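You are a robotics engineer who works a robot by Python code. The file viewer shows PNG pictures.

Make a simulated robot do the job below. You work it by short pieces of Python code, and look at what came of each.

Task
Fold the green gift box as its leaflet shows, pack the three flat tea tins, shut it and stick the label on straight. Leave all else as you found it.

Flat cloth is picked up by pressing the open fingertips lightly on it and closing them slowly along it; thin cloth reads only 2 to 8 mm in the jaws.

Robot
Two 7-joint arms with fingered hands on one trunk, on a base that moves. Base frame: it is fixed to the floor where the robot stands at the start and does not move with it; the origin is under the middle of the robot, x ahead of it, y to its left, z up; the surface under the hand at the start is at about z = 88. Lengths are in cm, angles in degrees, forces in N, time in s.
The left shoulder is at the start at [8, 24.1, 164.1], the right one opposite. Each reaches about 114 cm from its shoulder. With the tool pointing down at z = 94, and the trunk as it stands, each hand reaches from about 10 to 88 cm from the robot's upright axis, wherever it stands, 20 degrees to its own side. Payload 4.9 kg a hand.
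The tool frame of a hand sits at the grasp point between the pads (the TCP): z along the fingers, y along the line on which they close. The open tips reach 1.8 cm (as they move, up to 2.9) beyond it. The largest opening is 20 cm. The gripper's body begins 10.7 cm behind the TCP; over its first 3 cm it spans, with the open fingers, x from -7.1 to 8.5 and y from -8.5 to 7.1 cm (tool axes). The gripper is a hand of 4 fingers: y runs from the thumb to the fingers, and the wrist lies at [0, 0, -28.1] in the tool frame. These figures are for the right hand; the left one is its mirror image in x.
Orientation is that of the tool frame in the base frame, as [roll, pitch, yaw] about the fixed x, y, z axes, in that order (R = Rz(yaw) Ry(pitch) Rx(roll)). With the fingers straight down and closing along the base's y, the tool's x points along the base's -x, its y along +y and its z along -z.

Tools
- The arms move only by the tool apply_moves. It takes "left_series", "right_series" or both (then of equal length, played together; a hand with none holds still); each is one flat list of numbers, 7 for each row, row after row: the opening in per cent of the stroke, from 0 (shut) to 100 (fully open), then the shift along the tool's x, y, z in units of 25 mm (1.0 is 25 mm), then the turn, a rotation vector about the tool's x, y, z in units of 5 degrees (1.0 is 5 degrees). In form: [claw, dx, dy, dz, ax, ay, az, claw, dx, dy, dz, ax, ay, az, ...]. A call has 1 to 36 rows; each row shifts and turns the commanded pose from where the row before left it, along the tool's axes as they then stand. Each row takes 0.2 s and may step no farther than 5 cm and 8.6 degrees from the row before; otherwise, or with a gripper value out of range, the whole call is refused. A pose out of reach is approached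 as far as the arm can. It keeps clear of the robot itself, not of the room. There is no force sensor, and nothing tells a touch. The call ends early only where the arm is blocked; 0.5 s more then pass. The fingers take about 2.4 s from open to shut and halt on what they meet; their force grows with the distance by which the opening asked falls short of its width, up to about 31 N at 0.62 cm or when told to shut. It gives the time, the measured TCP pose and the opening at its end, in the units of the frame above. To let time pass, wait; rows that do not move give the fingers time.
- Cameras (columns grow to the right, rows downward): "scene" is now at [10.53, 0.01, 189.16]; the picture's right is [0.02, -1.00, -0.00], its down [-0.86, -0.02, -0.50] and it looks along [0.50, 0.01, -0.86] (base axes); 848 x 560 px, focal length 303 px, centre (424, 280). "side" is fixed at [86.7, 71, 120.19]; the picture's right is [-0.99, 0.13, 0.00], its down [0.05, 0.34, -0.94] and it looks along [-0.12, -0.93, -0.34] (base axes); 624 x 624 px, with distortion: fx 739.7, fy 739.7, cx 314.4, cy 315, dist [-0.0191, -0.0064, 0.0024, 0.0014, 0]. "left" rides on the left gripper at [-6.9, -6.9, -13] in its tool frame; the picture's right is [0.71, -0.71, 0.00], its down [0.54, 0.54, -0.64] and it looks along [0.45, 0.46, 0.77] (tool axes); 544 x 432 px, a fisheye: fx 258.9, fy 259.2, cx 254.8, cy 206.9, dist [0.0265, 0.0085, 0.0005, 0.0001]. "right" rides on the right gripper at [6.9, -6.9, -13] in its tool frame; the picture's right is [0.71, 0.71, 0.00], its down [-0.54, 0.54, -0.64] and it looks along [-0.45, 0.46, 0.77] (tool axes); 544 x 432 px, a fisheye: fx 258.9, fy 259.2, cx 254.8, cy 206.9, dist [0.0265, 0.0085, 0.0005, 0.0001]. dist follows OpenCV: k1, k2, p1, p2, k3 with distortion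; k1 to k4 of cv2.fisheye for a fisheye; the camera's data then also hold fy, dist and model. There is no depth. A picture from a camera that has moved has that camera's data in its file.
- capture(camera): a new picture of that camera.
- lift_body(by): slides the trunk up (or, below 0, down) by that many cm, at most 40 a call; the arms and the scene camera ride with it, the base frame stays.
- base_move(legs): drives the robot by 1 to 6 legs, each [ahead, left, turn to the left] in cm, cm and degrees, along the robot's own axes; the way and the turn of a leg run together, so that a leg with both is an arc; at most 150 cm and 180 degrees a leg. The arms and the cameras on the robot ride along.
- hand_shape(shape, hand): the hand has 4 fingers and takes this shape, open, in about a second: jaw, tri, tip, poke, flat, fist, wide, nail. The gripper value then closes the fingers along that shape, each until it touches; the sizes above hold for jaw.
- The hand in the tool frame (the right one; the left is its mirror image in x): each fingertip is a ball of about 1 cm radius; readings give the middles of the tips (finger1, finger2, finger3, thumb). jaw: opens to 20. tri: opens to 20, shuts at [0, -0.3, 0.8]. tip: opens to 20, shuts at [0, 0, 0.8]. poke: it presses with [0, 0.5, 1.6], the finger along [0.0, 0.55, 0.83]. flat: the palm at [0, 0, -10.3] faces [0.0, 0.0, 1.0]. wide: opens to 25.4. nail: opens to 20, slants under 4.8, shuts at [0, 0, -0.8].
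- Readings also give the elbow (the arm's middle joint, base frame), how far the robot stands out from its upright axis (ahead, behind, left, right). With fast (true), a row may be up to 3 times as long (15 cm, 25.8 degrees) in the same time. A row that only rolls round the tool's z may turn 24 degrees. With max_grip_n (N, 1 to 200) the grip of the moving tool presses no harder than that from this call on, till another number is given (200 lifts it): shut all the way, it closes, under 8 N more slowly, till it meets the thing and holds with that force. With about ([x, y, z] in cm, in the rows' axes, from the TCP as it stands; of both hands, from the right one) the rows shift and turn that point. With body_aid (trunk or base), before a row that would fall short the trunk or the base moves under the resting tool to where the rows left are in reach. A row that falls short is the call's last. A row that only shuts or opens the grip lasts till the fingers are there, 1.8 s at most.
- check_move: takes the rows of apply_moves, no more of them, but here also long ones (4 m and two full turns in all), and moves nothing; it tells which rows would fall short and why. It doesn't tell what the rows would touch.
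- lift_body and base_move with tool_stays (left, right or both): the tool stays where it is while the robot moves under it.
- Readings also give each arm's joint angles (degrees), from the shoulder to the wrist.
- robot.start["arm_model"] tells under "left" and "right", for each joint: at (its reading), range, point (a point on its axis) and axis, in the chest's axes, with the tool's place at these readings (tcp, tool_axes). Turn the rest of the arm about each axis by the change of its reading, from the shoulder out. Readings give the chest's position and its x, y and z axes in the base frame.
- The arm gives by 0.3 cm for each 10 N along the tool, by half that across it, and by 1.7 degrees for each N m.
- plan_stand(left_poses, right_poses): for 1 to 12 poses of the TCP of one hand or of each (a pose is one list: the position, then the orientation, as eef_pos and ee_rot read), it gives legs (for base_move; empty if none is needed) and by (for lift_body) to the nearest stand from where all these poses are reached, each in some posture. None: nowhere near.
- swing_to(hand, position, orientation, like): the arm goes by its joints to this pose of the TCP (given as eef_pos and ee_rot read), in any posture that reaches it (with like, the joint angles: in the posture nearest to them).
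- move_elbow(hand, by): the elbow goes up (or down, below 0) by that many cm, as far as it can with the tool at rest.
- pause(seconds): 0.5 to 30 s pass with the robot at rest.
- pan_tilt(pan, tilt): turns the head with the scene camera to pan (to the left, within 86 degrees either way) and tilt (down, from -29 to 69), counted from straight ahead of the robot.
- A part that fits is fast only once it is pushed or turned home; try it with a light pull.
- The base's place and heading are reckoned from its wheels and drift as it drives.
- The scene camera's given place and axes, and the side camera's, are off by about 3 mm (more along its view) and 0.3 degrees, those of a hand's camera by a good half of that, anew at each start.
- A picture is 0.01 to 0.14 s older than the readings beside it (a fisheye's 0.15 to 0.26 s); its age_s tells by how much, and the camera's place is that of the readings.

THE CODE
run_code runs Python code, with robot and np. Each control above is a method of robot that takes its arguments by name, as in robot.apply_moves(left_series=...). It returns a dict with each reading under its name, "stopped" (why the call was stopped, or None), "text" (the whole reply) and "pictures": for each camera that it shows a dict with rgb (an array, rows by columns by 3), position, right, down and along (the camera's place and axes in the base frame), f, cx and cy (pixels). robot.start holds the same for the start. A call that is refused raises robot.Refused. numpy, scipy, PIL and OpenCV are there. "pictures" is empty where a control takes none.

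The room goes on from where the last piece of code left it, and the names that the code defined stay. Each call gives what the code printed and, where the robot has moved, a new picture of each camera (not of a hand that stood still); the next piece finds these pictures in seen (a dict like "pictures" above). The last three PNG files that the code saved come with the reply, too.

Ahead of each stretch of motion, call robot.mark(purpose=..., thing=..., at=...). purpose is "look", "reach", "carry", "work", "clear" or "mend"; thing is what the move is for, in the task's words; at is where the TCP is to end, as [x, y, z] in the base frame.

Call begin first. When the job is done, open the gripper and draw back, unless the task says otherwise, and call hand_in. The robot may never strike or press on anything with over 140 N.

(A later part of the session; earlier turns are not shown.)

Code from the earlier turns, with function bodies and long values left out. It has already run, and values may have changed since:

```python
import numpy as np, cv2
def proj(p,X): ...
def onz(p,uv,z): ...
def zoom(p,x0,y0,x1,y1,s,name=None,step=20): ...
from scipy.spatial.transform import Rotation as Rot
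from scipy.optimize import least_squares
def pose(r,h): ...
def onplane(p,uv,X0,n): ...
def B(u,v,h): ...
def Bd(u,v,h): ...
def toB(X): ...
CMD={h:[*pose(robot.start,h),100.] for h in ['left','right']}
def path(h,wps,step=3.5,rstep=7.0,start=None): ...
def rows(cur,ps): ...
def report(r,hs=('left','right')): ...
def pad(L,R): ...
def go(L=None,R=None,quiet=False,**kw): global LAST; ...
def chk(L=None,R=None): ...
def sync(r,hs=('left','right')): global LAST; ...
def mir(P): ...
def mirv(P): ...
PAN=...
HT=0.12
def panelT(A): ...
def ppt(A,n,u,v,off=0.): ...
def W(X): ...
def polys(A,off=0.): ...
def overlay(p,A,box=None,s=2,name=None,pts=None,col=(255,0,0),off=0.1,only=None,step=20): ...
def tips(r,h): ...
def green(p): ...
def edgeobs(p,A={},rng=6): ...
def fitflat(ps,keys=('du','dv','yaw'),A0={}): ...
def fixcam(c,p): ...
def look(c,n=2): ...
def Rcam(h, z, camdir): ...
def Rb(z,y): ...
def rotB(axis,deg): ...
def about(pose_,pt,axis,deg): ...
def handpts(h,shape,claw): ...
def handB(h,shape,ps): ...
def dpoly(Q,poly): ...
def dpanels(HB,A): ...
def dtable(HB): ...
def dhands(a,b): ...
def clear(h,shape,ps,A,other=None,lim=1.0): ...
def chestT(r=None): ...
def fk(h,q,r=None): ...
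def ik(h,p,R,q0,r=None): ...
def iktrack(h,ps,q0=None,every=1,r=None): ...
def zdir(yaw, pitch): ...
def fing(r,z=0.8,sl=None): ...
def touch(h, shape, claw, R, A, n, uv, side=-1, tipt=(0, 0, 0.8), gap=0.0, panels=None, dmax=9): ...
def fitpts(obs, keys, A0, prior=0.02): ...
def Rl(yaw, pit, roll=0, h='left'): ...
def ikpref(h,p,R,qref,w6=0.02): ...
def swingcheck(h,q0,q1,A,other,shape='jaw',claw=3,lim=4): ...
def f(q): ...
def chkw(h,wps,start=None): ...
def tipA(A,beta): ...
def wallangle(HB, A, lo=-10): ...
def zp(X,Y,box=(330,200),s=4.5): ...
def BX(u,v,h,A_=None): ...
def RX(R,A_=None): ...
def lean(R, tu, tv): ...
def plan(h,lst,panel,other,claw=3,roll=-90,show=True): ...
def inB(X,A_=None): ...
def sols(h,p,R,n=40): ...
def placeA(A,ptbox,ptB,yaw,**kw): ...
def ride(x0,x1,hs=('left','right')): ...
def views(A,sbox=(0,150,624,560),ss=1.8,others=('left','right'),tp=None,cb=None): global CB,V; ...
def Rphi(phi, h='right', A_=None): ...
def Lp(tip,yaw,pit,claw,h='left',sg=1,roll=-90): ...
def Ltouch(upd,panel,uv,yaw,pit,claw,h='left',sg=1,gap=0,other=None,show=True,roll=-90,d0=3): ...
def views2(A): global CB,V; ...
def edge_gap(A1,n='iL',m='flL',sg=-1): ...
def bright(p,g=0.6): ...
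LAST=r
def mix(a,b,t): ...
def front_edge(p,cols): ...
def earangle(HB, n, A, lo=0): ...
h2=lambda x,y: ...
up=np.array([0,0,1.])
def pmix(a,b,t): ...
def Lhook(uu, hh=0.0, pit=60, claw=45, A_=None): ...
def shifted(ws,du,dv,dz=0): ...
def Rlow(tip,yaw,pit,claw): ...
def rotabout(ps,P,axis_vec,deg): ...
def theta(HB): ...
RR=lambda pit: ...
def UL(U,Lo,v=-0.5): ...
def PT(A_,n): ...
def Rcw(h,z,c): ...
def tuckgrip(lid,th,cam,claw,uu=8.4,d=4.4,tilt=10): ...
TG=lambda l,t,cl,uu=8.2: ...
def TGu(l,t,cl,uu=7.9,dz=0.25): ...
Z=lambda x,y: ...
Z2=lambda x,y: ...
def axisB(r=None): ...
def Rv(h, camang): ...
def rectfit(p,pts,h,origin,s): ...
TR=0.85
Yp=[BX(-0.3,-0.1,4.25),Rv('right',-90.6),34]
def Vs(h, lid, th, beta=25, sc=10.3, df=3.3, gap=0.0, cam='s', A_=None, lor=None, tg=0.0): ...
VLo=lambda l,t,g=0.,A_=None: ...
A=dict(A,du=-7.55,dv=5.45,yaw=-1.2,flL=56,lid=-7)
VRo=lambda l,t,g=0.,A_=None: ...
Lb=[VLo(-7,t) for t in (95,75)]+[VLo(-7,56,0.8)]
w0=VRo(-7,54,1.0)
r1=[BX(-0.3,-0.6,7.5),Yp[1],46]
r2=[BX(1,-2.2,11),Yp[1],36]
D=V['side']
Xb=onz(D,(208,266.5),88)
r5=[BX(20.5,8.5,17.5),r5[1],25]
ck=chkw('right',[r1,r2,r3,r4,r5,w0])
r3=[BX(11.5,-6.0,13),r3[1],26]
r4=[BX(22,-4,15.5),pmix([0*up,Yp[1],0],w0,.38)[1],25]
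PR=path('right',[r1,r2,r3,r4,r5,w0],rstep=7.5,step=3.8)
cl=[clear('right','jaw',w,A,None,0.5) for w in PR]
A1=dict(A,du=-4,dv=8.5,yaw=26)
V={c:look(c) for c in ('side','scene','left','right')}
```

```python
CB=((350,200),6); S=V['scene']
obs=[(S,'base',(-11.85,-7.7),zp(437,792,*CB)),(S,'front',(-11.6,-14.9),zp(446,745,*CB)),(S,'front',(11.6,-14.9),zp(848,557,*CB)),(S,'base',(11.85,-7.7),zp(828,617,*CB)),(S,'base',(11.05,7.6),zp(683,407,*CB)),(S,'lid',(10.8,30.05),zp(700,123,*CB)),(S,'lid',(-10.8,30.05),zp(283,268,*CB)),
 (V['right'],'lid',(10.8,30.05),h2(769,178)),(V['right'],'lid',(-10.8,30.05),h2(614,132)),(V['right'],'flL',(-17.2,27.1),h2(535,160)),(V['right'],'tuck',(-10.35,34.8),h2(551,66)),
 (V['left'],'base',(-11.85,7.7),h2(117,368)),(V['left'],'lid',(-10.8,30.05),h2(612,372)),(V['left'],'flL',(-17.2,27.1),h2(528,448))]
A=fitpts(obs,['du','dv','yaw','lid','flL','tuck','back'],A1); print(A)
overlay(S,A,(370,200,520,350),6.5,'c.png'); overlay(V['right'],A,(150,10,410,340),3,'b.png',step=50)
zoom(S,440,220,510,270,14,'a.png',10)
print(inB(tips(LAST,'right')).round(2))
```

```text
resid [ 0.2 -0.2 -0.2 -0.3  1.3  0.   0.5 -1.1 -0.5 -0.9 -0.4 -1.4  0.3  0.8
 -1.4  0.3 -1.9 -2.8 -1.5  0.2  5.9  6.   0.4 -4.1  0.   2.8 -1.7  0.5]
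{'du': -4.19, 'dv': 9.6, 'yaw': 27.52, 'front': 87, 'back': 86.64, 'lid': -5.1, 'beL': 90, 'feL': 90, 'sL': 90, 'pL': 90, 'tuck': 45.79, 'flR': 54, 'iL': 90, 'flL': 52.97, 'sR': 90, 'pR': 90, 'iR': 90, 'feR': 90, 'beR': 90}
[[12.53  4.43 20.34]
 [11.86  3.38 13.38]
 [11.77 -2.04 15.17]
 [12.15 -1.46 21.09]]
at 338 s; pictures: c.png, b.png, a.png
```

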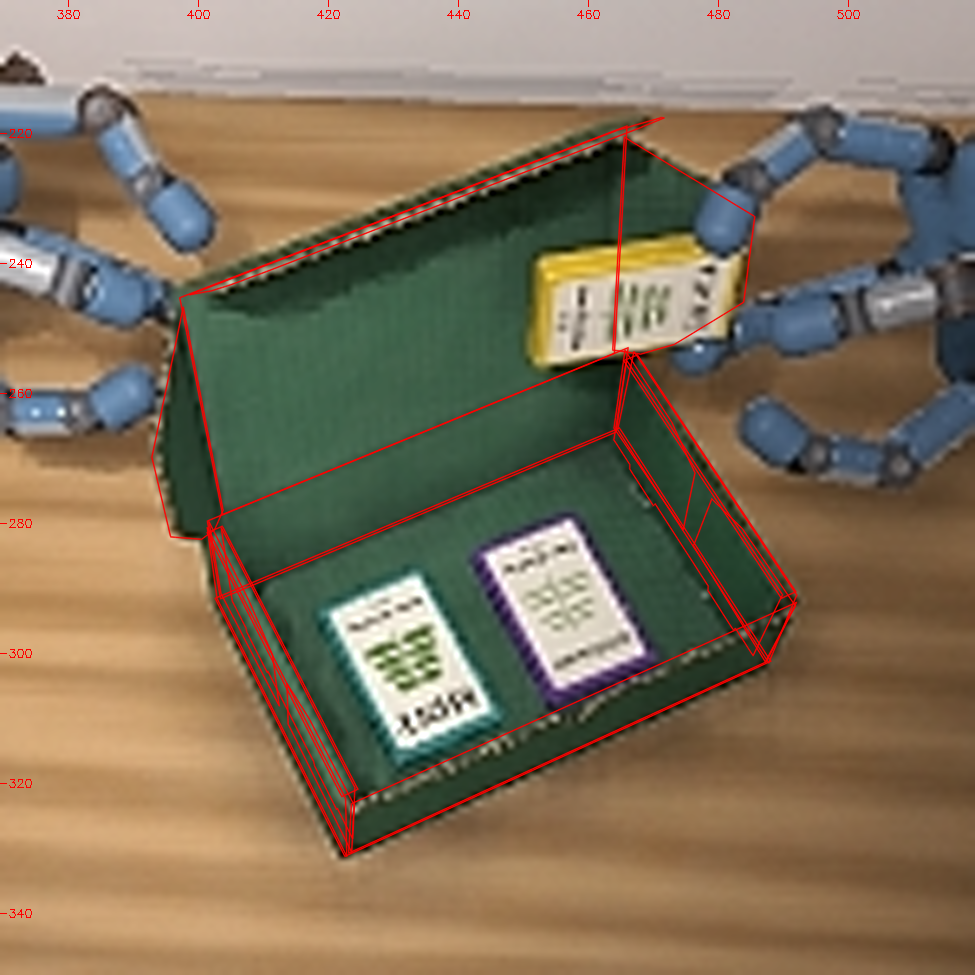

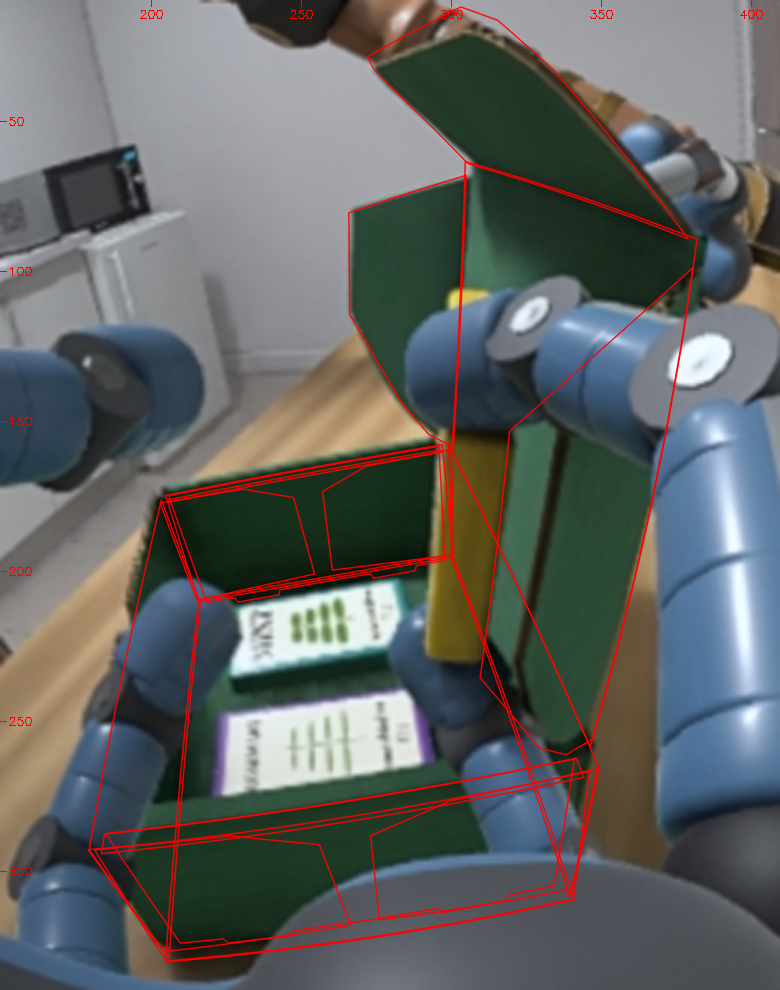

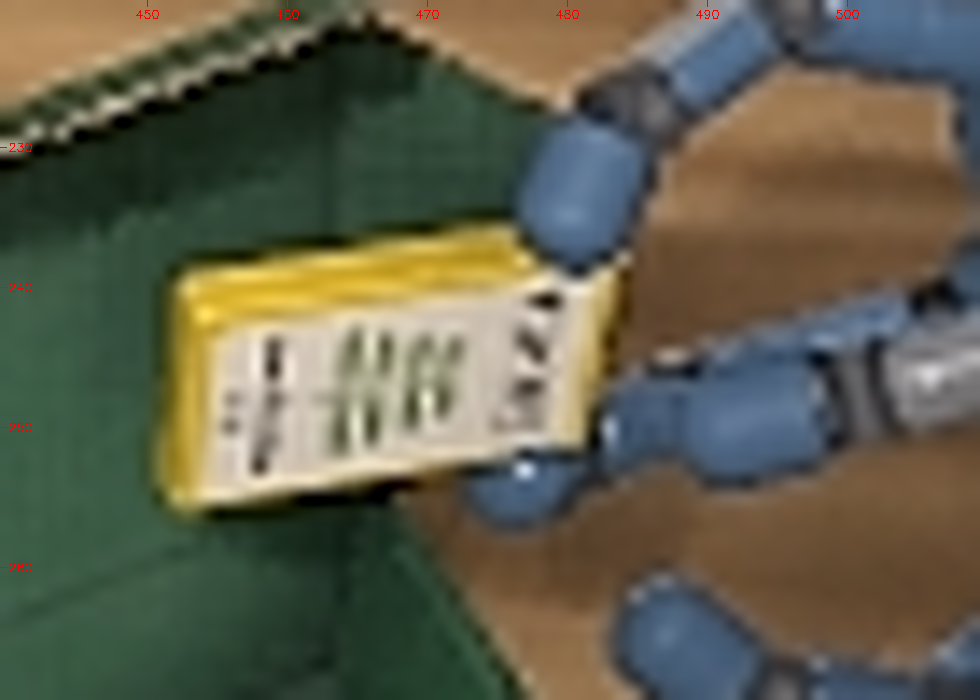

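```python
Z=((440,220),14); RZ=((150,10),3); Rp=V['right']
def tinfit(obs,P0,R0):
    def f(x):
        R=Rot.from_rotvec(x[3:]).as_matrix()@R0; P=P0+x[:3]
        return np.r_[np.concatenate([proj(p,P+R@np.array(q))[0]-px for p,q,px in obs]),0.3*x[:3],1*x[3:]]
    s=least_squares(f,np.zeros(6)); print(s.fun[:2*len(obs)].round(1)); return P0+s.x[:3],Rot.from_rotvec(s.x[3:]).as_matrix()@R0
L2,W2,T2=4.6,2.85,.9
x=Bd(-1,0,0); z=Bd(0,-1,0); R0=np.c_[x,np.cross(z,x),z]; print('y axis',toB(B(0,0,0)+R0[:,1]))
sy=np.sign(R0[2,1])
obs=[(S,(L2,sy*W2,T2),zp(192,327,*Z)),(S,(L2,-sy*W2,T2),zp(170,520,*Z)),(S,(-L2,-sy*W2,T2),zp(585,445,*Z)),(S,(-L2,sy*W2,T2),zp(632,258,*Z)),(S,(L2,sy*W2,-T2),zp(178,270,*Z)),
 (Rp,(-L2,-sy*W2,T2),zp(427,659,*RZ)),(Rp,(-L2,-sy*W2,-T2),zp(482,662,*RZ)),(Rp,(L2,sy*W2,T2),zp(448,291,*RZ)),(Rp,(L2,sy*W2,-T2),zp(490,290,*RZ))]
TP,TRm=tinfit(obs,B(1,18,17),R0)
p,R=pose(LAST,'right')
print('tin centre box',inB(TP).round(2),'axes box',[(inB(TP+TRm[:,i])-inB(TP)).round(2) for i in range(3)])
tin_p=R.T@(TP-p); tin_R=R.T@TRm; print('in tool',tin_p.round(2),'\n',tin_R.round(2))
print('tips in tin frame',((tips(LAST,'right')-TP)@TRm).round(2))
print('tool axes box',[(inB(p+R[:,i])-inB(p)).round(2) for i in range(3)], inB(p))
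for n,c in (('mint',[(418,293),(434,287),(446,310),(430,317)]),):
    pass
zoom(S,410,270,480,325,13,'a.png',10)
```

```text
y axis [ 0.  0. -1.]
[-0.1  0.2 -0.2  0.1 -0.7  0.7 -0.9  0.3 -0.9 -0.1 -3.7 -0.3  3.9  0.6
 -3.5 -0.8  3.3  0.7]
tin centre box [ 8.72  5.03 16.98] axes box [array([-0.97,  0.22,  0.05]), array([-0.08, -0.13, -0.99]), array([-0.21, -0.97,  0.14])]
in tool [2.6  2.67 4.18] 
 [[ 0.11 -0.68 -0.72]
 [ 0.11  0.73 -0.67]
 [ 0.99 -0.01  0.15]]
tips in tin frame [[-3.67 -3.55  0.24]
 [-3.61  3.52  0.41]
 [-4.63  2.45  5.93]
 [-4.57 -3.5   6.12]]
tool axes box [array([0.11, 0.81, 0.58]), array([-0.02,  0.58, -0.81]), array([-0.99,  0.07,  0.08])] [12.64972894  1.05906251 17.34      ]
at 338 s; pictures: a.png
```

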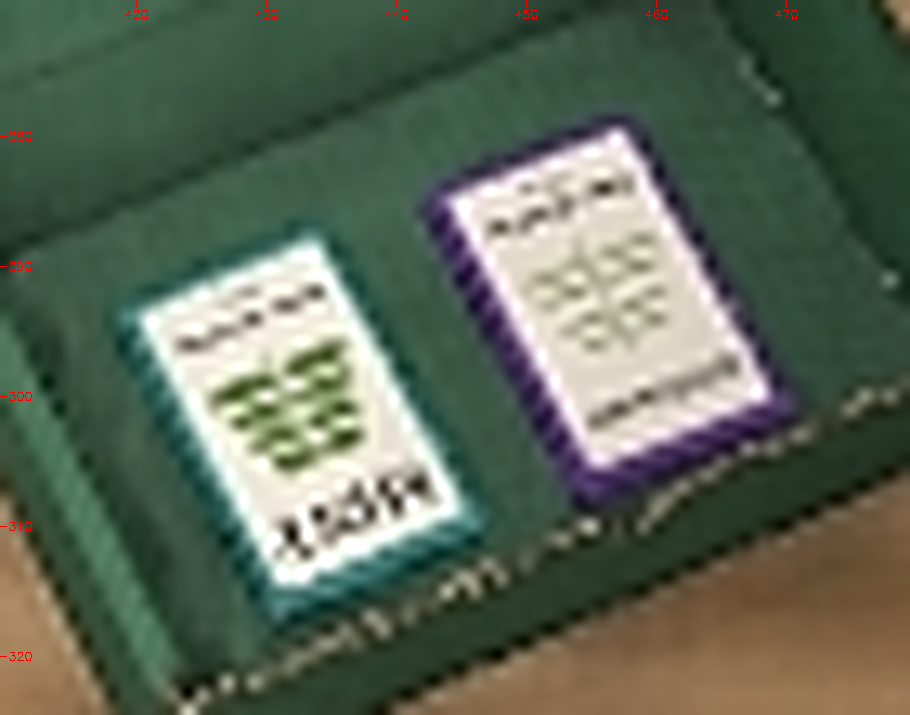

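```python
Z2=((410,270),13)
for n,c in (('mint',[(138,312),(315,237),(465,512),(280,592)]),('rose',[(445,200),(620,127),(777,395),(592,472)])):
    Q=np.array([inB(onz(S,zp(*x,*Z2),88+1.6)) for x in c]); print(n,Q[:,:2].round(2).tolist(),Q.mean(0).round(2))
# tin thickness from the hand camera
for Tt in (0.6,0.7,0.8):
    o2=[(p_,(q[0],q[1],np.sign(q[2])*Tt),px) for p_,q,px in obs]; TP_,TR_=tinfit(o2,B(1,18,17),R0); print(Tt,((tips(LAST,'right')-TP_)@TR_).round(2)[:2].tolist())
print([ (j['range']) for j in robot.start['arm_model']['right']['joints']] if 'joints' in robot.start['arm_model']['right'] else robot.start['arm_model']['right'].keys())
print('HT',HT,'TR',TR)
```

```text
mint [[-7.19, 3.82], [-2.24, 3.8], [-2.35, -4.6], [-7.35, -4.53]] [-4.78 -0.38  1.6 ]
rose [[1.22, 3.31], [6.27, 3.26], [6.08, -5.15], [0.95, -5.0]] [ 3.63 -0.9   1.6 ]
[-0.1 -0.6 -0.  -1.2 -0.3 -0.5 -0.6 -0.4 -0.2  0.5  0.3  0.1 -0.5  0.2
 -0.1 -0.3 -0.2  0.4]
0.6 [[-3.6, -3.37, 0.02], [-3.39, 3.69, 0.44]]
[-0.1 -0.3 -0.1 -0.9 -0.3 -0.2 -0.6 -0.1 -0.4  0.3 -1.1 -0.   1.   0.3
 -1.3 -0.4  1.   0.5]
0.7 [[-3.62, -3.41, 0.05], [-3.44, 3.66, 0.44]]
[-0.1 -0.1 -0.1 -0.5 -0.5  0.2 -0.7  0.2 -0.6  0.1 -2.4 -0.2  2.5  0.4
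 -2.4 -0.5  2.2  0.5]
0.8 [[-3.64, -3.47, 0.12], [-3.51, 3.6, 0.43]]
dict_keys(['at', 'range', 'point', 'axis', 'slides', 'tcp', 'tool_axes'])
HT 0.12 TR 0.85
at 338 s; pictures: none, as the robot has not moved
```

```python
T2=0.6
o2=[(p_,(q[0],q[1],np.sign(q[2])*T2),px) for p_,q,px in obs]; TP,TRm=tinfit(o2,B(1,18,17),R0)
p,R=CMD['right'][0],CMD['right'][1]; pm,Rm=pose(LAST,'right')
tin_p=Rm.T@(TP-pm); tin_R=Rm.T@TRm; print(tin_p.round(2),tin_R.round(2))
tp=np.array(LAST['right_fingertips']); pin=(tp[0]+tp[1])/2; pin_t=(pin-tin_p)@tin_R; print('pinch in tool',pin,'in tin',pin_t.round(2))
def bd(u,v,h): return BX(u,v,h)-BX(0,0,0)
def tinR(psi):
    s,c=np.sin(np.radians(psi)),np.cos(np.radians(psi)); x=bd(0,-s,-c); z=bd(0,-c,s); return np.c_[x,np.cross(z,x),z]
E=np.array([-0.6,-3.8,1.45])
def layp(psi,rel,dh=0.,claw=24):
    # tin tilted psi from upright, turned by rel in the pinch
    P=BX(E[0],E[1],E[2]+dh)+tinR(psi)@(pin_t-np.array([4.6,0,-T2])); Rh=tinR(psi-rel)@tin_R.T
    return [P-Rh@pin,Rh,claw]
def tinpts(ps):
    g=np.array([[a,b,c] for a in np.linspace(-4.6,4.6,7) for b in (-2.85,0,2.85) for c in (-.6,.6)])
    P=ps[0]+(tin_p+g@tin_R.T)@ps[1].T; return toB(P),np.zeros(len(P)),np.array(['tin']*len(P))
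def tinclear(ps,lim=1.5):
    return ' '.join('%s:%.1f'%(n,d) for n,(d,k,Q) in dpanels(tinpts(ps),A).items() if d<lim)
w0=layp(6,0,1.2)
print(inB(w0[0]).round(2),[(inB(w0[0]+w0[1][:,i])-inB(w0[0])).round(2) for i in range(3)])
cur=CMD['right']
w1=[cur[0]+bd(-0.5,-3.2,0.5),cur[1],24]
m=pmix(w1,w0,0.5); m[0]=BX(4.5,-4.2,17.0)
m2=pmix(w1,w0,0.85); m2[0]=BX(0.6,-5.6,14.0)
Rr_=path('right',[(*w1,dict(n=3)),m,m2,w0],step=2.5,rstep=5.5)
LB=handB('left','jaw',CMD['left'])
for w in Rr_: print(inB(w[0]).round(1),clear('right','jaw',[w[0],w[1],35],A,LB,1.5),'| tin',tinclear(w))
print(chkw('right',Rr_)); print(iktrack('right',Rr_))
for psi in (6,20,35,50,62,72):
    w=layp(psi,psi-np.interp(psi,[6,72],[6,-7])); print(psi,inB(w[0]).round(1),(inB(w[0]+w[1][:,2])-inB(w[0])).round(2),clear('right','jaw',[w[0],w[1],35],A,LB,2))
```

```text
[-0.1 -0.6 -0.  -1.2 -0.3 -0.5 -0.6 -0.4 -0.2  0.5  0.3  0.1 -0.5  0.2
 -0.1 -0.3 -0.2  0.4]
[2.65 2.56 4.03] [[ 0.11 -0.66 -0.75]
 [ 0.14  0.75 -0.64]
 [ 0.98 -0.03  0.17]]
pinch in tool [1.985 2.05  0.625] in tin [-3.49  0.16  0.23]
[-0.66 -6.34 12.18] [array([-0.66,  0.73, -0.19]), array([ 0.75,  0.63, -0.2 ]), array([-0.03, -0.28, -0.96])]
[12.6  0.  17.5]  flR:-0.4(f1m@17.2,27.8+) hands:22.0(f1d/thd) | tin flR:1.3
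[12.5 -1.  17.7]  flR:0.2(f1m@18.0,27.8+) hands:22.4(f1d/thd) | tin 
[12.3 -2.1 17.8]  flR:1.1(f1m@19.2,28.0+) hands:22.8(f1d/thd) | tin 
[11.4 -2.3 17.7]  flR:1.1(f1m@18.9,28.3+) hands:22.0(f1d/thd) | tin 
[10.6 -2.6 17.7]  flR:1.3(f1m@18.6,28.7+) hands:21.2(f1d/thd) | tin 
[ 9.7 -2.8 17.6]  hands:20.4(f1d/thd) | tin 
[ 8.8 -3.  17.5]  hands:19.7(f1d/thd) | tin 
[ 8.  -3.3 17.4]  hands:19.1(f1d/thd) | tin 
[ 7.1 -3.5 17.3]  hands:18.5(f1d/thd) | tin 
[ 6.2 -3.7 17.2]  hands:17.8(f1d/thd) | tin 
[ 5.4 -4.  17.1]  hands:17.2(f1d/thd) | tin 
[ 4.5 -4.2 17. ]  hands:16.5(f1m/thd) | tin 
[ 3.9 -4.4 16.5]  hands:16.0(f1m/thd) | tin 
[ 3.2 -4.7 16. ]  hands:15.2(f1p/thd) | tin 
[ 2.5 -4.9 15.5]  hands:14.5(f1p/thd) | tin 
[ 1.9 -5.1 15. ]  hands:13.9(f1p/thd) | tin 
[ 1.2 -5.4 14.5]  hands:13.5(f1p/thd) | tin 
[ 0.6 -5.6 14. ]  hands:12.9(f1p/f2d) | tin 
[ 0.2 -5.8 13.4]  hands:12.3(f1p/f2d) | tin 
[-0.2 -6.1 12.8]  hands:11.8(f1p/f2d) | tin 
[-0.7 -6.3 12.2]  hands:11.5(f1p/f2d) | tin 
every row is in reach
(array([  35.,   68., -106.,  107.,   78.,  -91.,   99.]), np.float64(0.0))
6 [-0.7 -6.3 11. ] [-0.03 -0.28 -0.96]  hands:11.6(f1p/f2d)
20 [-0.7 -4.4 10.6] [-0.03 -0.23 -0.97]  front:2.0(f3d@2.3,-18.1+) hands:10.2(f1p/f2d)
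35 [-0.7 -2.5  9.7] [-0.03 -0.18 -0.98]  front:1.7(f3d@2.3,-16.9+) tuck:1.6(wrist@-0.1,39.6+) hands:9.0(f1p/f2d)
50 [-0.7 -0.9  8.3] [-0.03 -0.13 -0.99]  tuck:1.2(wrist@-0.1,38.1+) hands:8.0(f1p/f1d)
62 [-0.7  0.2  6.9] [-0.03 -0.09 -1.  ]  lid:1.2(f1p@-5.4,18.7+) tuck:0.8(wrist@0.0,39.5+) hands:7.4(f1p/f1d)
72 [-0.7  0.8  5.5] [-0.03 -0.05 -1.  ]  back:1.1(f1m@-5.0,16.0+) lid:0.5(f1p@-5.4,17.7+) tuck:0.8(wrist@0.1,41.1+) hands:7.2(f1p/f1d)
at 340 s; pictures: scene, side
```

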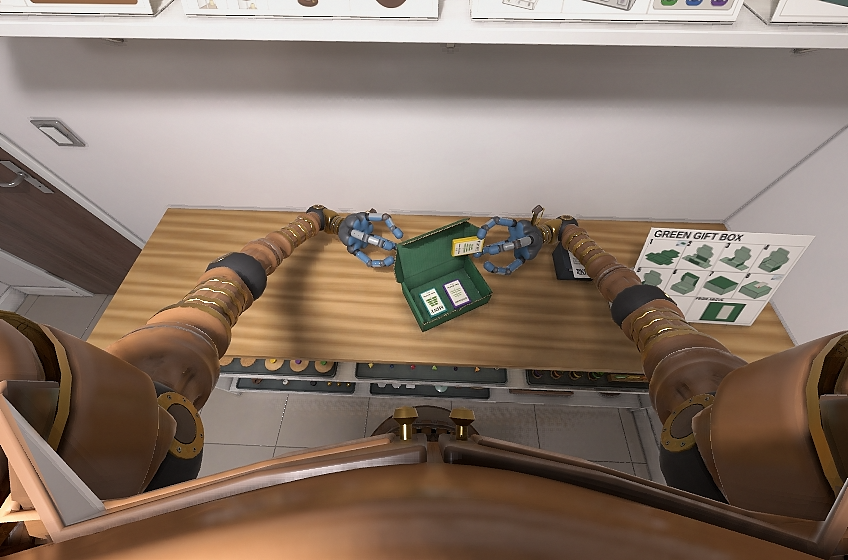

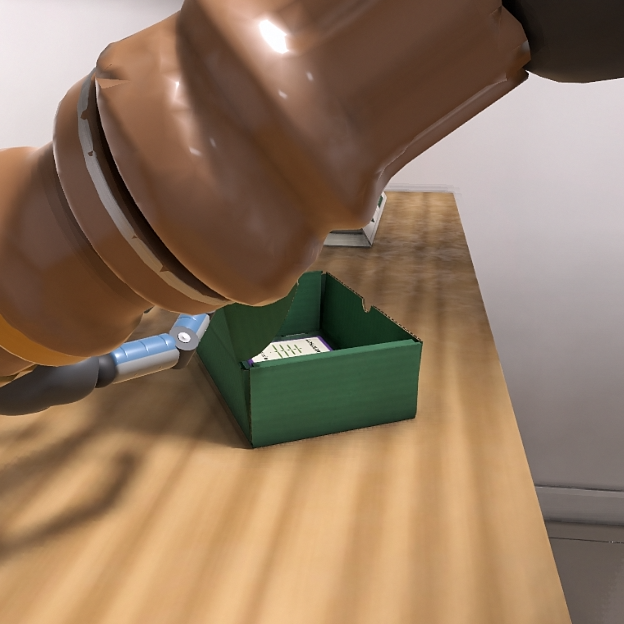

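```python
E=np.array([-0.6,-4.1,1.45]); w0=layp(6,0,1.2)
Rr_=path('right',[(*w1,dict(n=3)),m,m2,w0],step=2.5,rstep=5.5)
robot.mark(purpose='mend',thing='yellow tea tin',at=list(map(float,w0[0])))
r=go(R=Rr_)
print(r['right_fingertips'])
V={c:look(c) for c in ('side','scene','right')}
p,R=pose(r,'right')
cs=np.array([[a,b,c] for a in (-4.6,4.6) for b in (-2.85,2.85) for c in (-.6,.6)]); TPs=p+(tin_p+cs@tin_R.T)@R.T
overlay(V['right'],A,None,2,'a.png',TPs,step=50); overlay(V['scene'],A,(370,200,520,350),6,'c.png',TPs); overlay(V['side'],A,(150,200,500,480),2.5,'b.png',TPs,step=50)
```

```text
right tcp [-1.62  3.22 12.09] err [ 0.08 -0.19 -0.09] rot err 0.1 gap 8.1 jaw q [34.5, 70.9, -108.8, 108.4, 79.2, -87.5, 100.5]
t 345.2 stopped None chest [28.55, 20.26, 152.57]
[[4.43, -0.4, 0.64], [-0.48, 4.59, 0.65], [-3.95, -0.01, 0.37], [-0.04, -4.47, 0.52]]
at 346 s; pictures: scene, right, side, a.png, c.png, b.png
```

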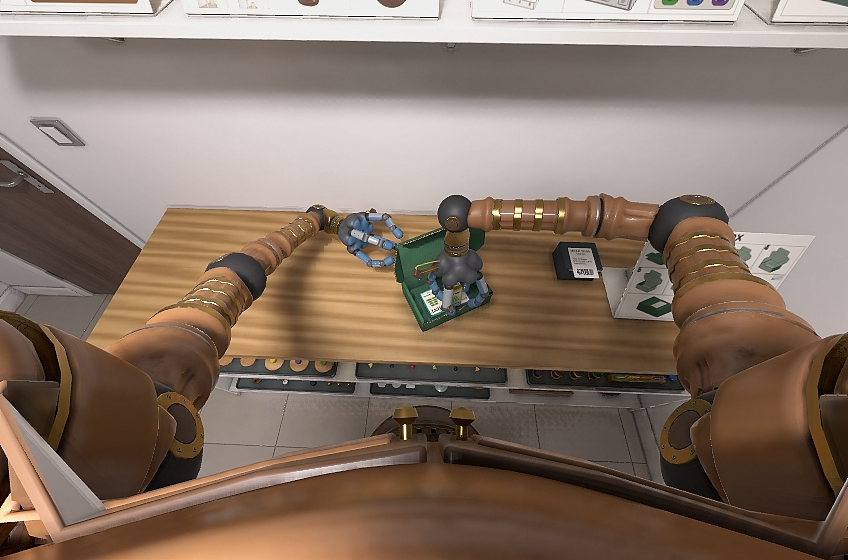

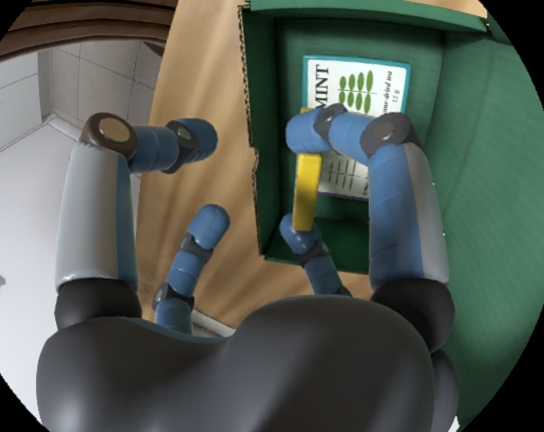

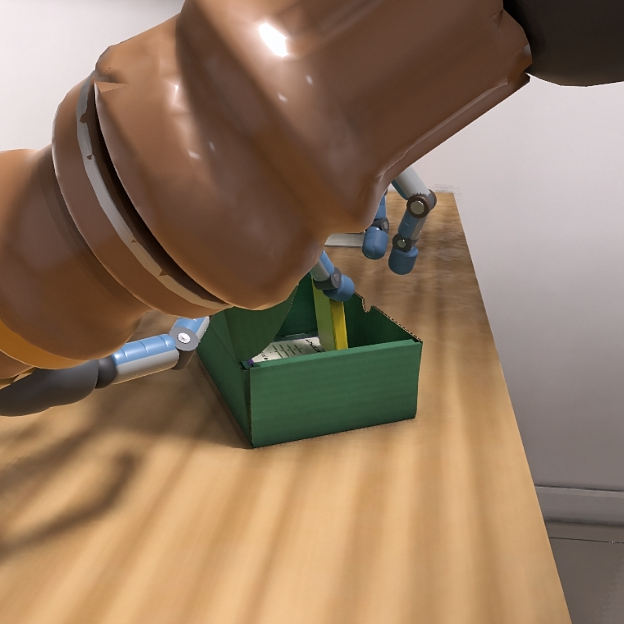

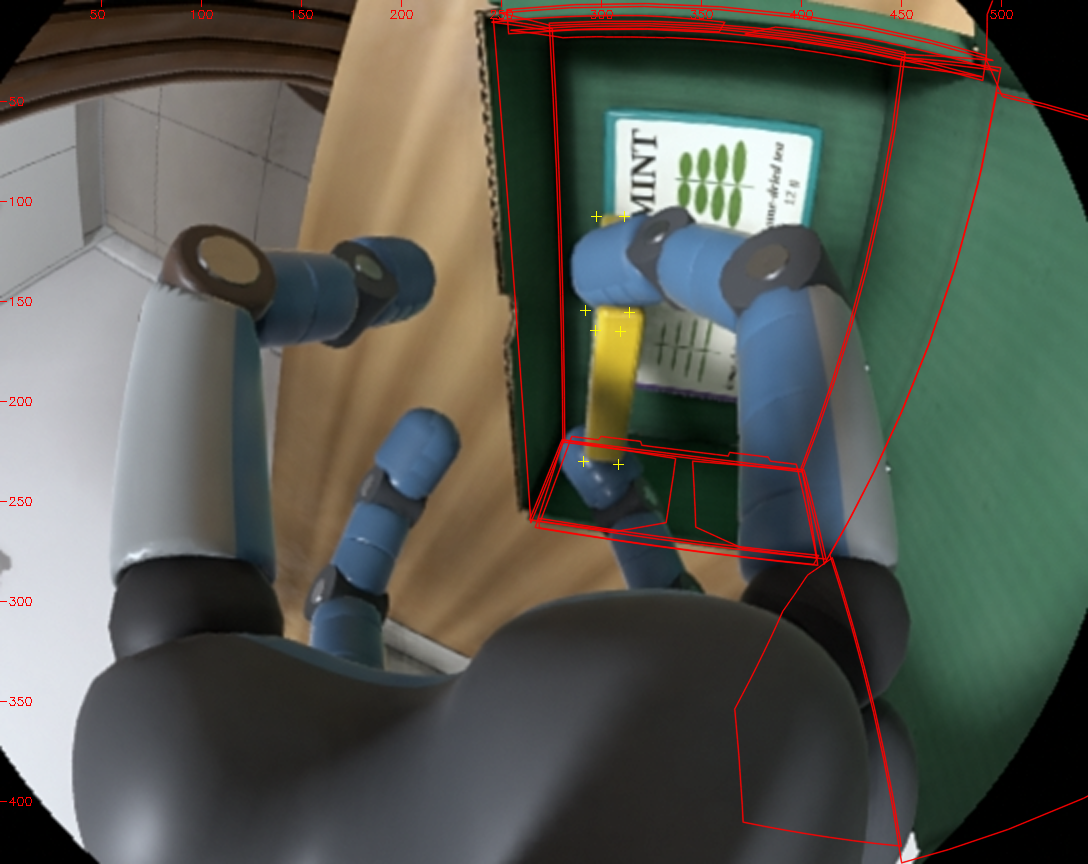

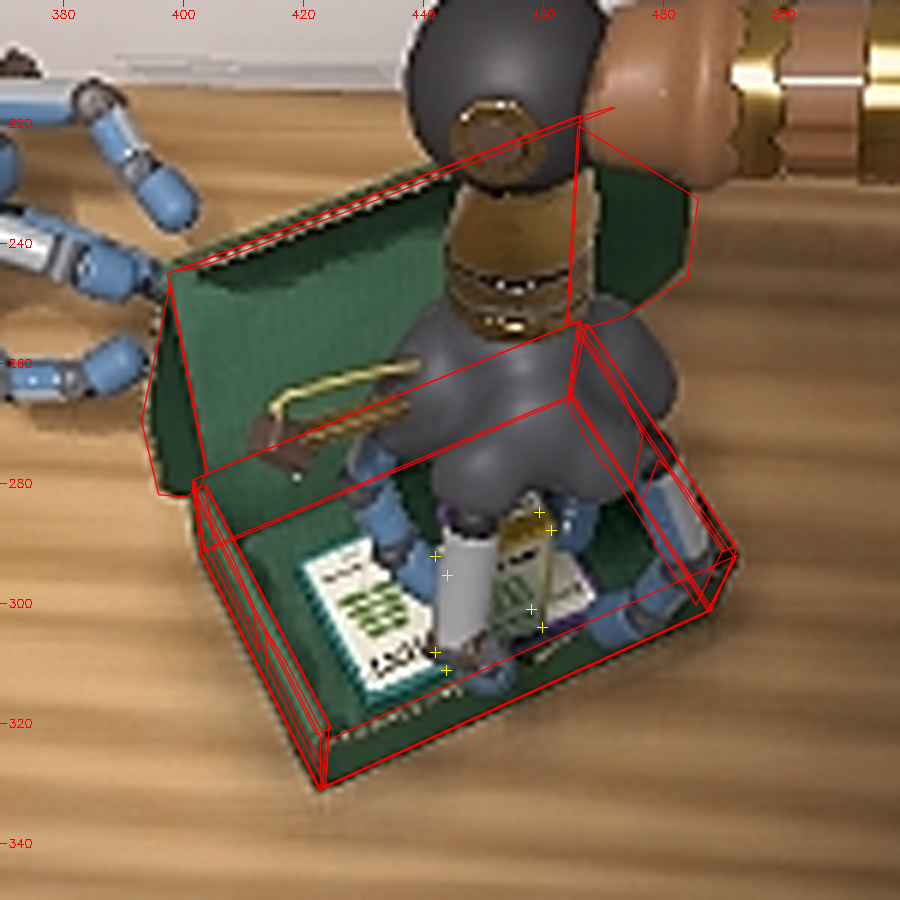

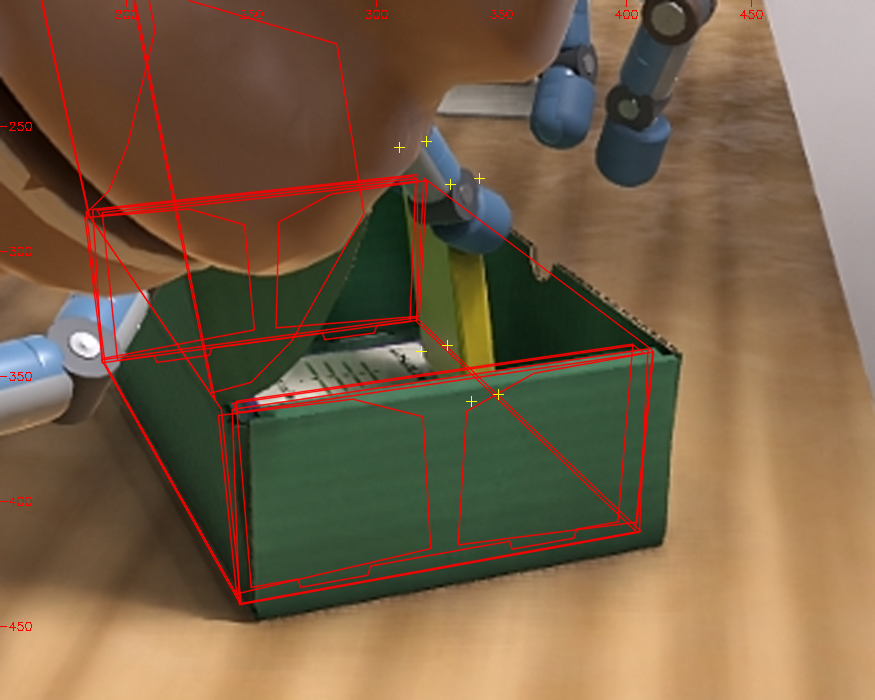

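```python
Rp=V['right']
for px in [(606,110),(823,127),(610,212),(640,384),(735,395)]: print(px,inB(onz(Rp,h2(*px),88+1.45)).round(2))
A=fitpts([(Rp,'base',(-11.05,-7.6),h2(548,36)),(Rp,'base',(-11.05,7.6),h2(889,62)),(Rp,'base',(11.05,-7.6),h2(556,437)),(Rp,'front',(-11.6,-14.9),h2(477,12)),(Rp,'front',(11.6,-14.9),h2(520,511)),
 (V['scene'],'base',(-11.85,-7.7),zp(437,792,(350,200),6)),(V['scene'],'base',(11.85,-7.7),zp(828,617,(350,200),6))],['du','dv','yaw','front'],A0_:=dict(A)); print(A); Anew=A; A=A0_
print(inB(BX(0,0,0,Anew)))
```

```text
(606, 110) [-7.88 -5.13  1.45]
(823, 127) [-7.97  4.04  1.45]
(610, 212) [-3.26 -4.97  1.45]
(640, 384) [ 6.   -3.07  1.45]
(735, 395) [5.99 2.11 1.45]
resid [-1.7 -0.3  2.   0.8  0.9 -4.9 -0.2  0.6 -0.3  3.1  0.2  0.8  0.7 -0. ]
{'du': -4.19, 'dv': 9.23, 'yaw': 27.39, 'front': 86.23, 'back': 86.64, 'lid': -5.1, 'beL': 90, 'feL': 90, 'sL': 90, 'pL': 90, 'tuck': 45.79, 'flR': 54, 'iL': 90, 'flL': 52.97, 'sR': 90, 'pR': 90, 'iR': 90, 'feR': 90, 'beR': 90}
[-0.17096154 -0.32813435  0.        ]
at 346 s; pictures: none, as the robot has not moved
```

```python
E=np.array([-0.85,-4.0,1.45])
lp=lambda psi,dh=-0.2:layp(psi,psi-np.interp(psi,[6,72],[6,-10]),dh)
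ws=[(*lp(6,0.2),dict(n=2)),(*lp(7,-0.15),dict(n=1))]+[(*lp(s),dict(n=1)) for s in (11,16,21,27,33,39)]
Rr_=path('right',ws)
robot.mark(purpose='mend',thing='yellow tea tin',at=list(map(float,lp(72)[0])))
r=go(R=Rr_); print(r['right_fingertips'])
V={c:look(c) for c in ('side','scene','right')}
overlay(V['right'],None,None,2,'a.png',step=50); overlay(V['side'],None,(150,200,500,480),2.5,'b.png',step=50)
```

```text
right tcp [-4.03  6.89  8.95] err [-0.08 -0.27 -0.14] rot err 0.3 gap 8.1 jaw q [33.3, 69.0, -109.6, 105.3, 71.4, -81.7, 99.7]
t 349.0 stopped None chest [28.43, 20.26, 152.67]
[[4.32, -0.52, 0.55], [-0.6, 4.43, 0.53], [-3.95, -0.01, 0.37], [-0.04, -4.47, 0.52]]
at 350 s; pictures: scene, right, side, a.png, b.png
```

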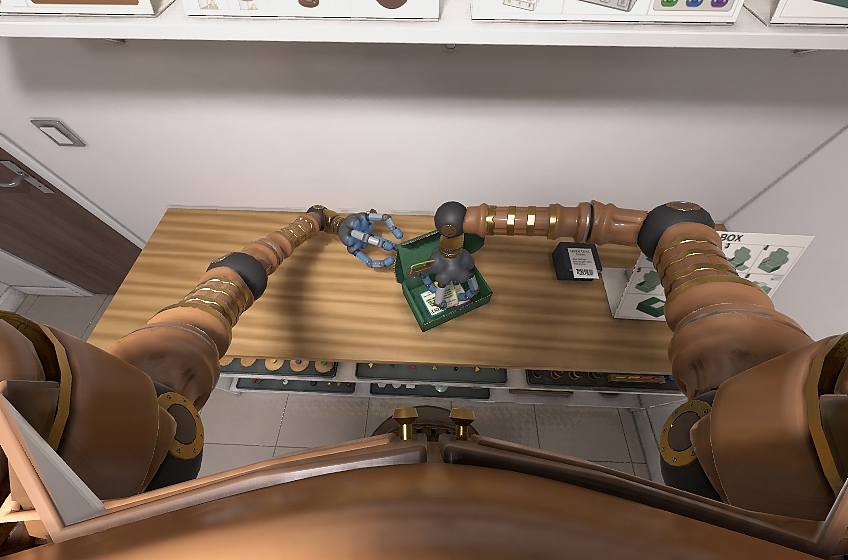

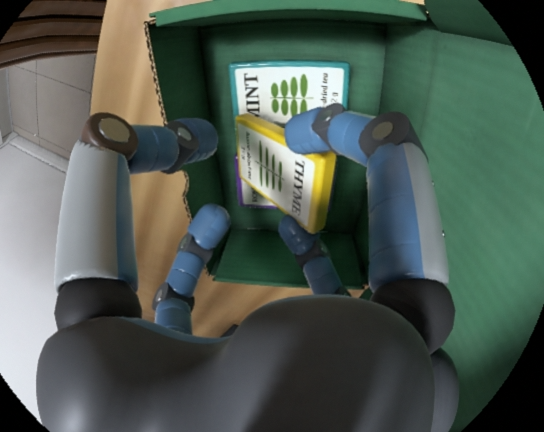

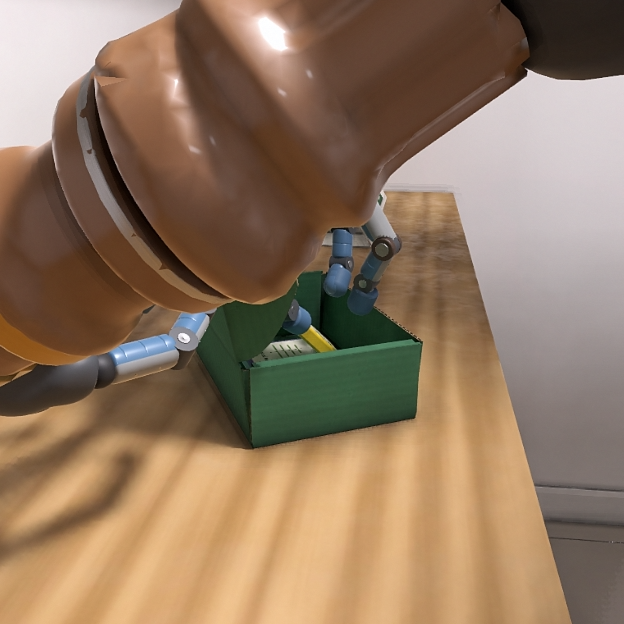

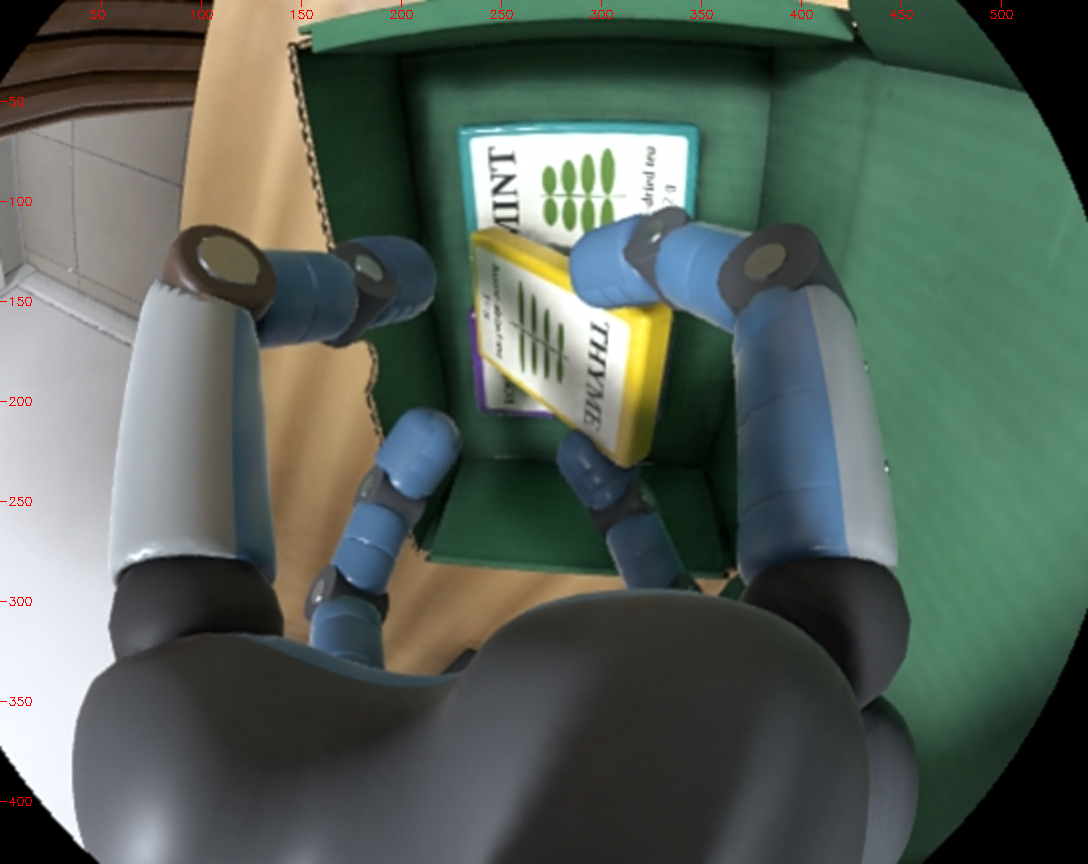

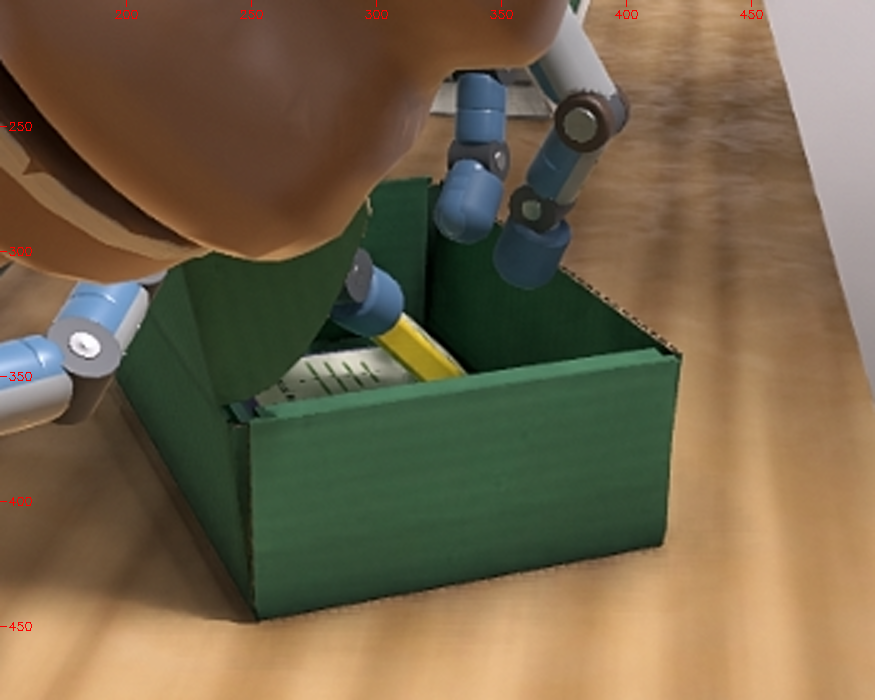

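```python
ws=[(*lp(s,-0.1),dict(n=1)) for s in (46,53,60,66,71,74)]
e=lp(74,-0.1)
o1=[e[0],e[1],44]; o2=[e[0]+bd(0,-0.7,0.1),e[1],54]; o3=[e[0]+bd(0.3,-1.3,5.5),e[1],54]
ws+=[(*o1,dict(n=1)),(*o2,dict(n=2)),(*o2,dict(n=1)),(*o3,dict(n=3))]
Rr_=path('right',ws)
for w in Rr_[3:]: print(inB(w[0]).round(1),round(w[2]),clear('right','jaw',[w[0],w[1],max(35,w[2])],Anew,None,1.5))
```

```text
[-0.9  0.2  6.1] 24  lid:1.1(f1p@-5.5,18.4+)
[-0.9  0.5  5.4] 24  back:1.3(f1m@-5.1,16.1+) lid:0.8(f1p@-5.5,17.8+)
[-0.9  0.7  5. ] 24  back:1.0(f1m@-5.1,15.7+) lid:0.6(f1p@-5.5,17.5+)
[-0.9  0.7  5. ] 44  back:0.6(f1m@-5.3,14.9+) lid:0.3(f1p@-5.7,17.6+)
[-0.9  0.4  5.1] 49  back:0.7(f1m@-5.5,15.0+) lid:0.5(f1p@-5.8,17.7+)
[-0.9  0.   5.1] 54  back:0.8(f1m@-5.7,15.1+) lid:0.8(f1p@-5.9,17.8+)
[-0.9  0.   5.1] 54  back:0.8(f1m@-5.7,15.1+) lid:0.8(f1p@-5.9,17.8+)
[-0.8 -0.2  6.9] 54  back:1.4(f1d@-5.3,15.2+) lid:1.3(f1p@-5.8,19.5+)
[-0.7 -0.4  8.7] 54 
[-0.6 -0.6 10.5] 54  tuck:0.9(palm@-0.8,36.3+)
at 350 s; pictures: none, as the robot has not moved
```

```python
ws=[(*lp(s,-0.1),dict(n=1)) for s in (46,53,60,66,71,74)]
o3=[BX(-0.3,-0.5,8.0),e[1],54]; o4=[BX(2.0,-1.8,10.4),e[1],54]
ws+=[(*o1,dict(n=1)),(*o2,dict(n=2)),(*o2,dict(n=1)),(*o3,dict(n=2)),(*o4,dict(n=2))]
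Rr_=path('right',ws)
r=go(R=Rr_); print(r['right_fingertips'])
V={c:look(c) for c in ('side','scene','right')}
A=Anew
overlay(V['right'],A,None,2,'a.png',step=50); overlay(V['scene'],A,(370,200,520,350),6,'c.png')
```

```text
right tcp [-1.52  8.72 10.43] err [ 0.07 -0.21  0.03] rot err 0.1 gap 10.76 jaw q [39.6, 71.2, -111.3, 111.7, 65.2, -76.9, 100.5]
t 355.9 stopped None chest [28.37, 20.14, 152.6]
[[6.32, 0.09, 0.82], [-0.08, 6.32, 0.83], [-6.45, -0.04, 0.87], [-0.01, -6.45, 0.79]]
at 356 s; pictures: scene, right, side, a.png, c.png
```

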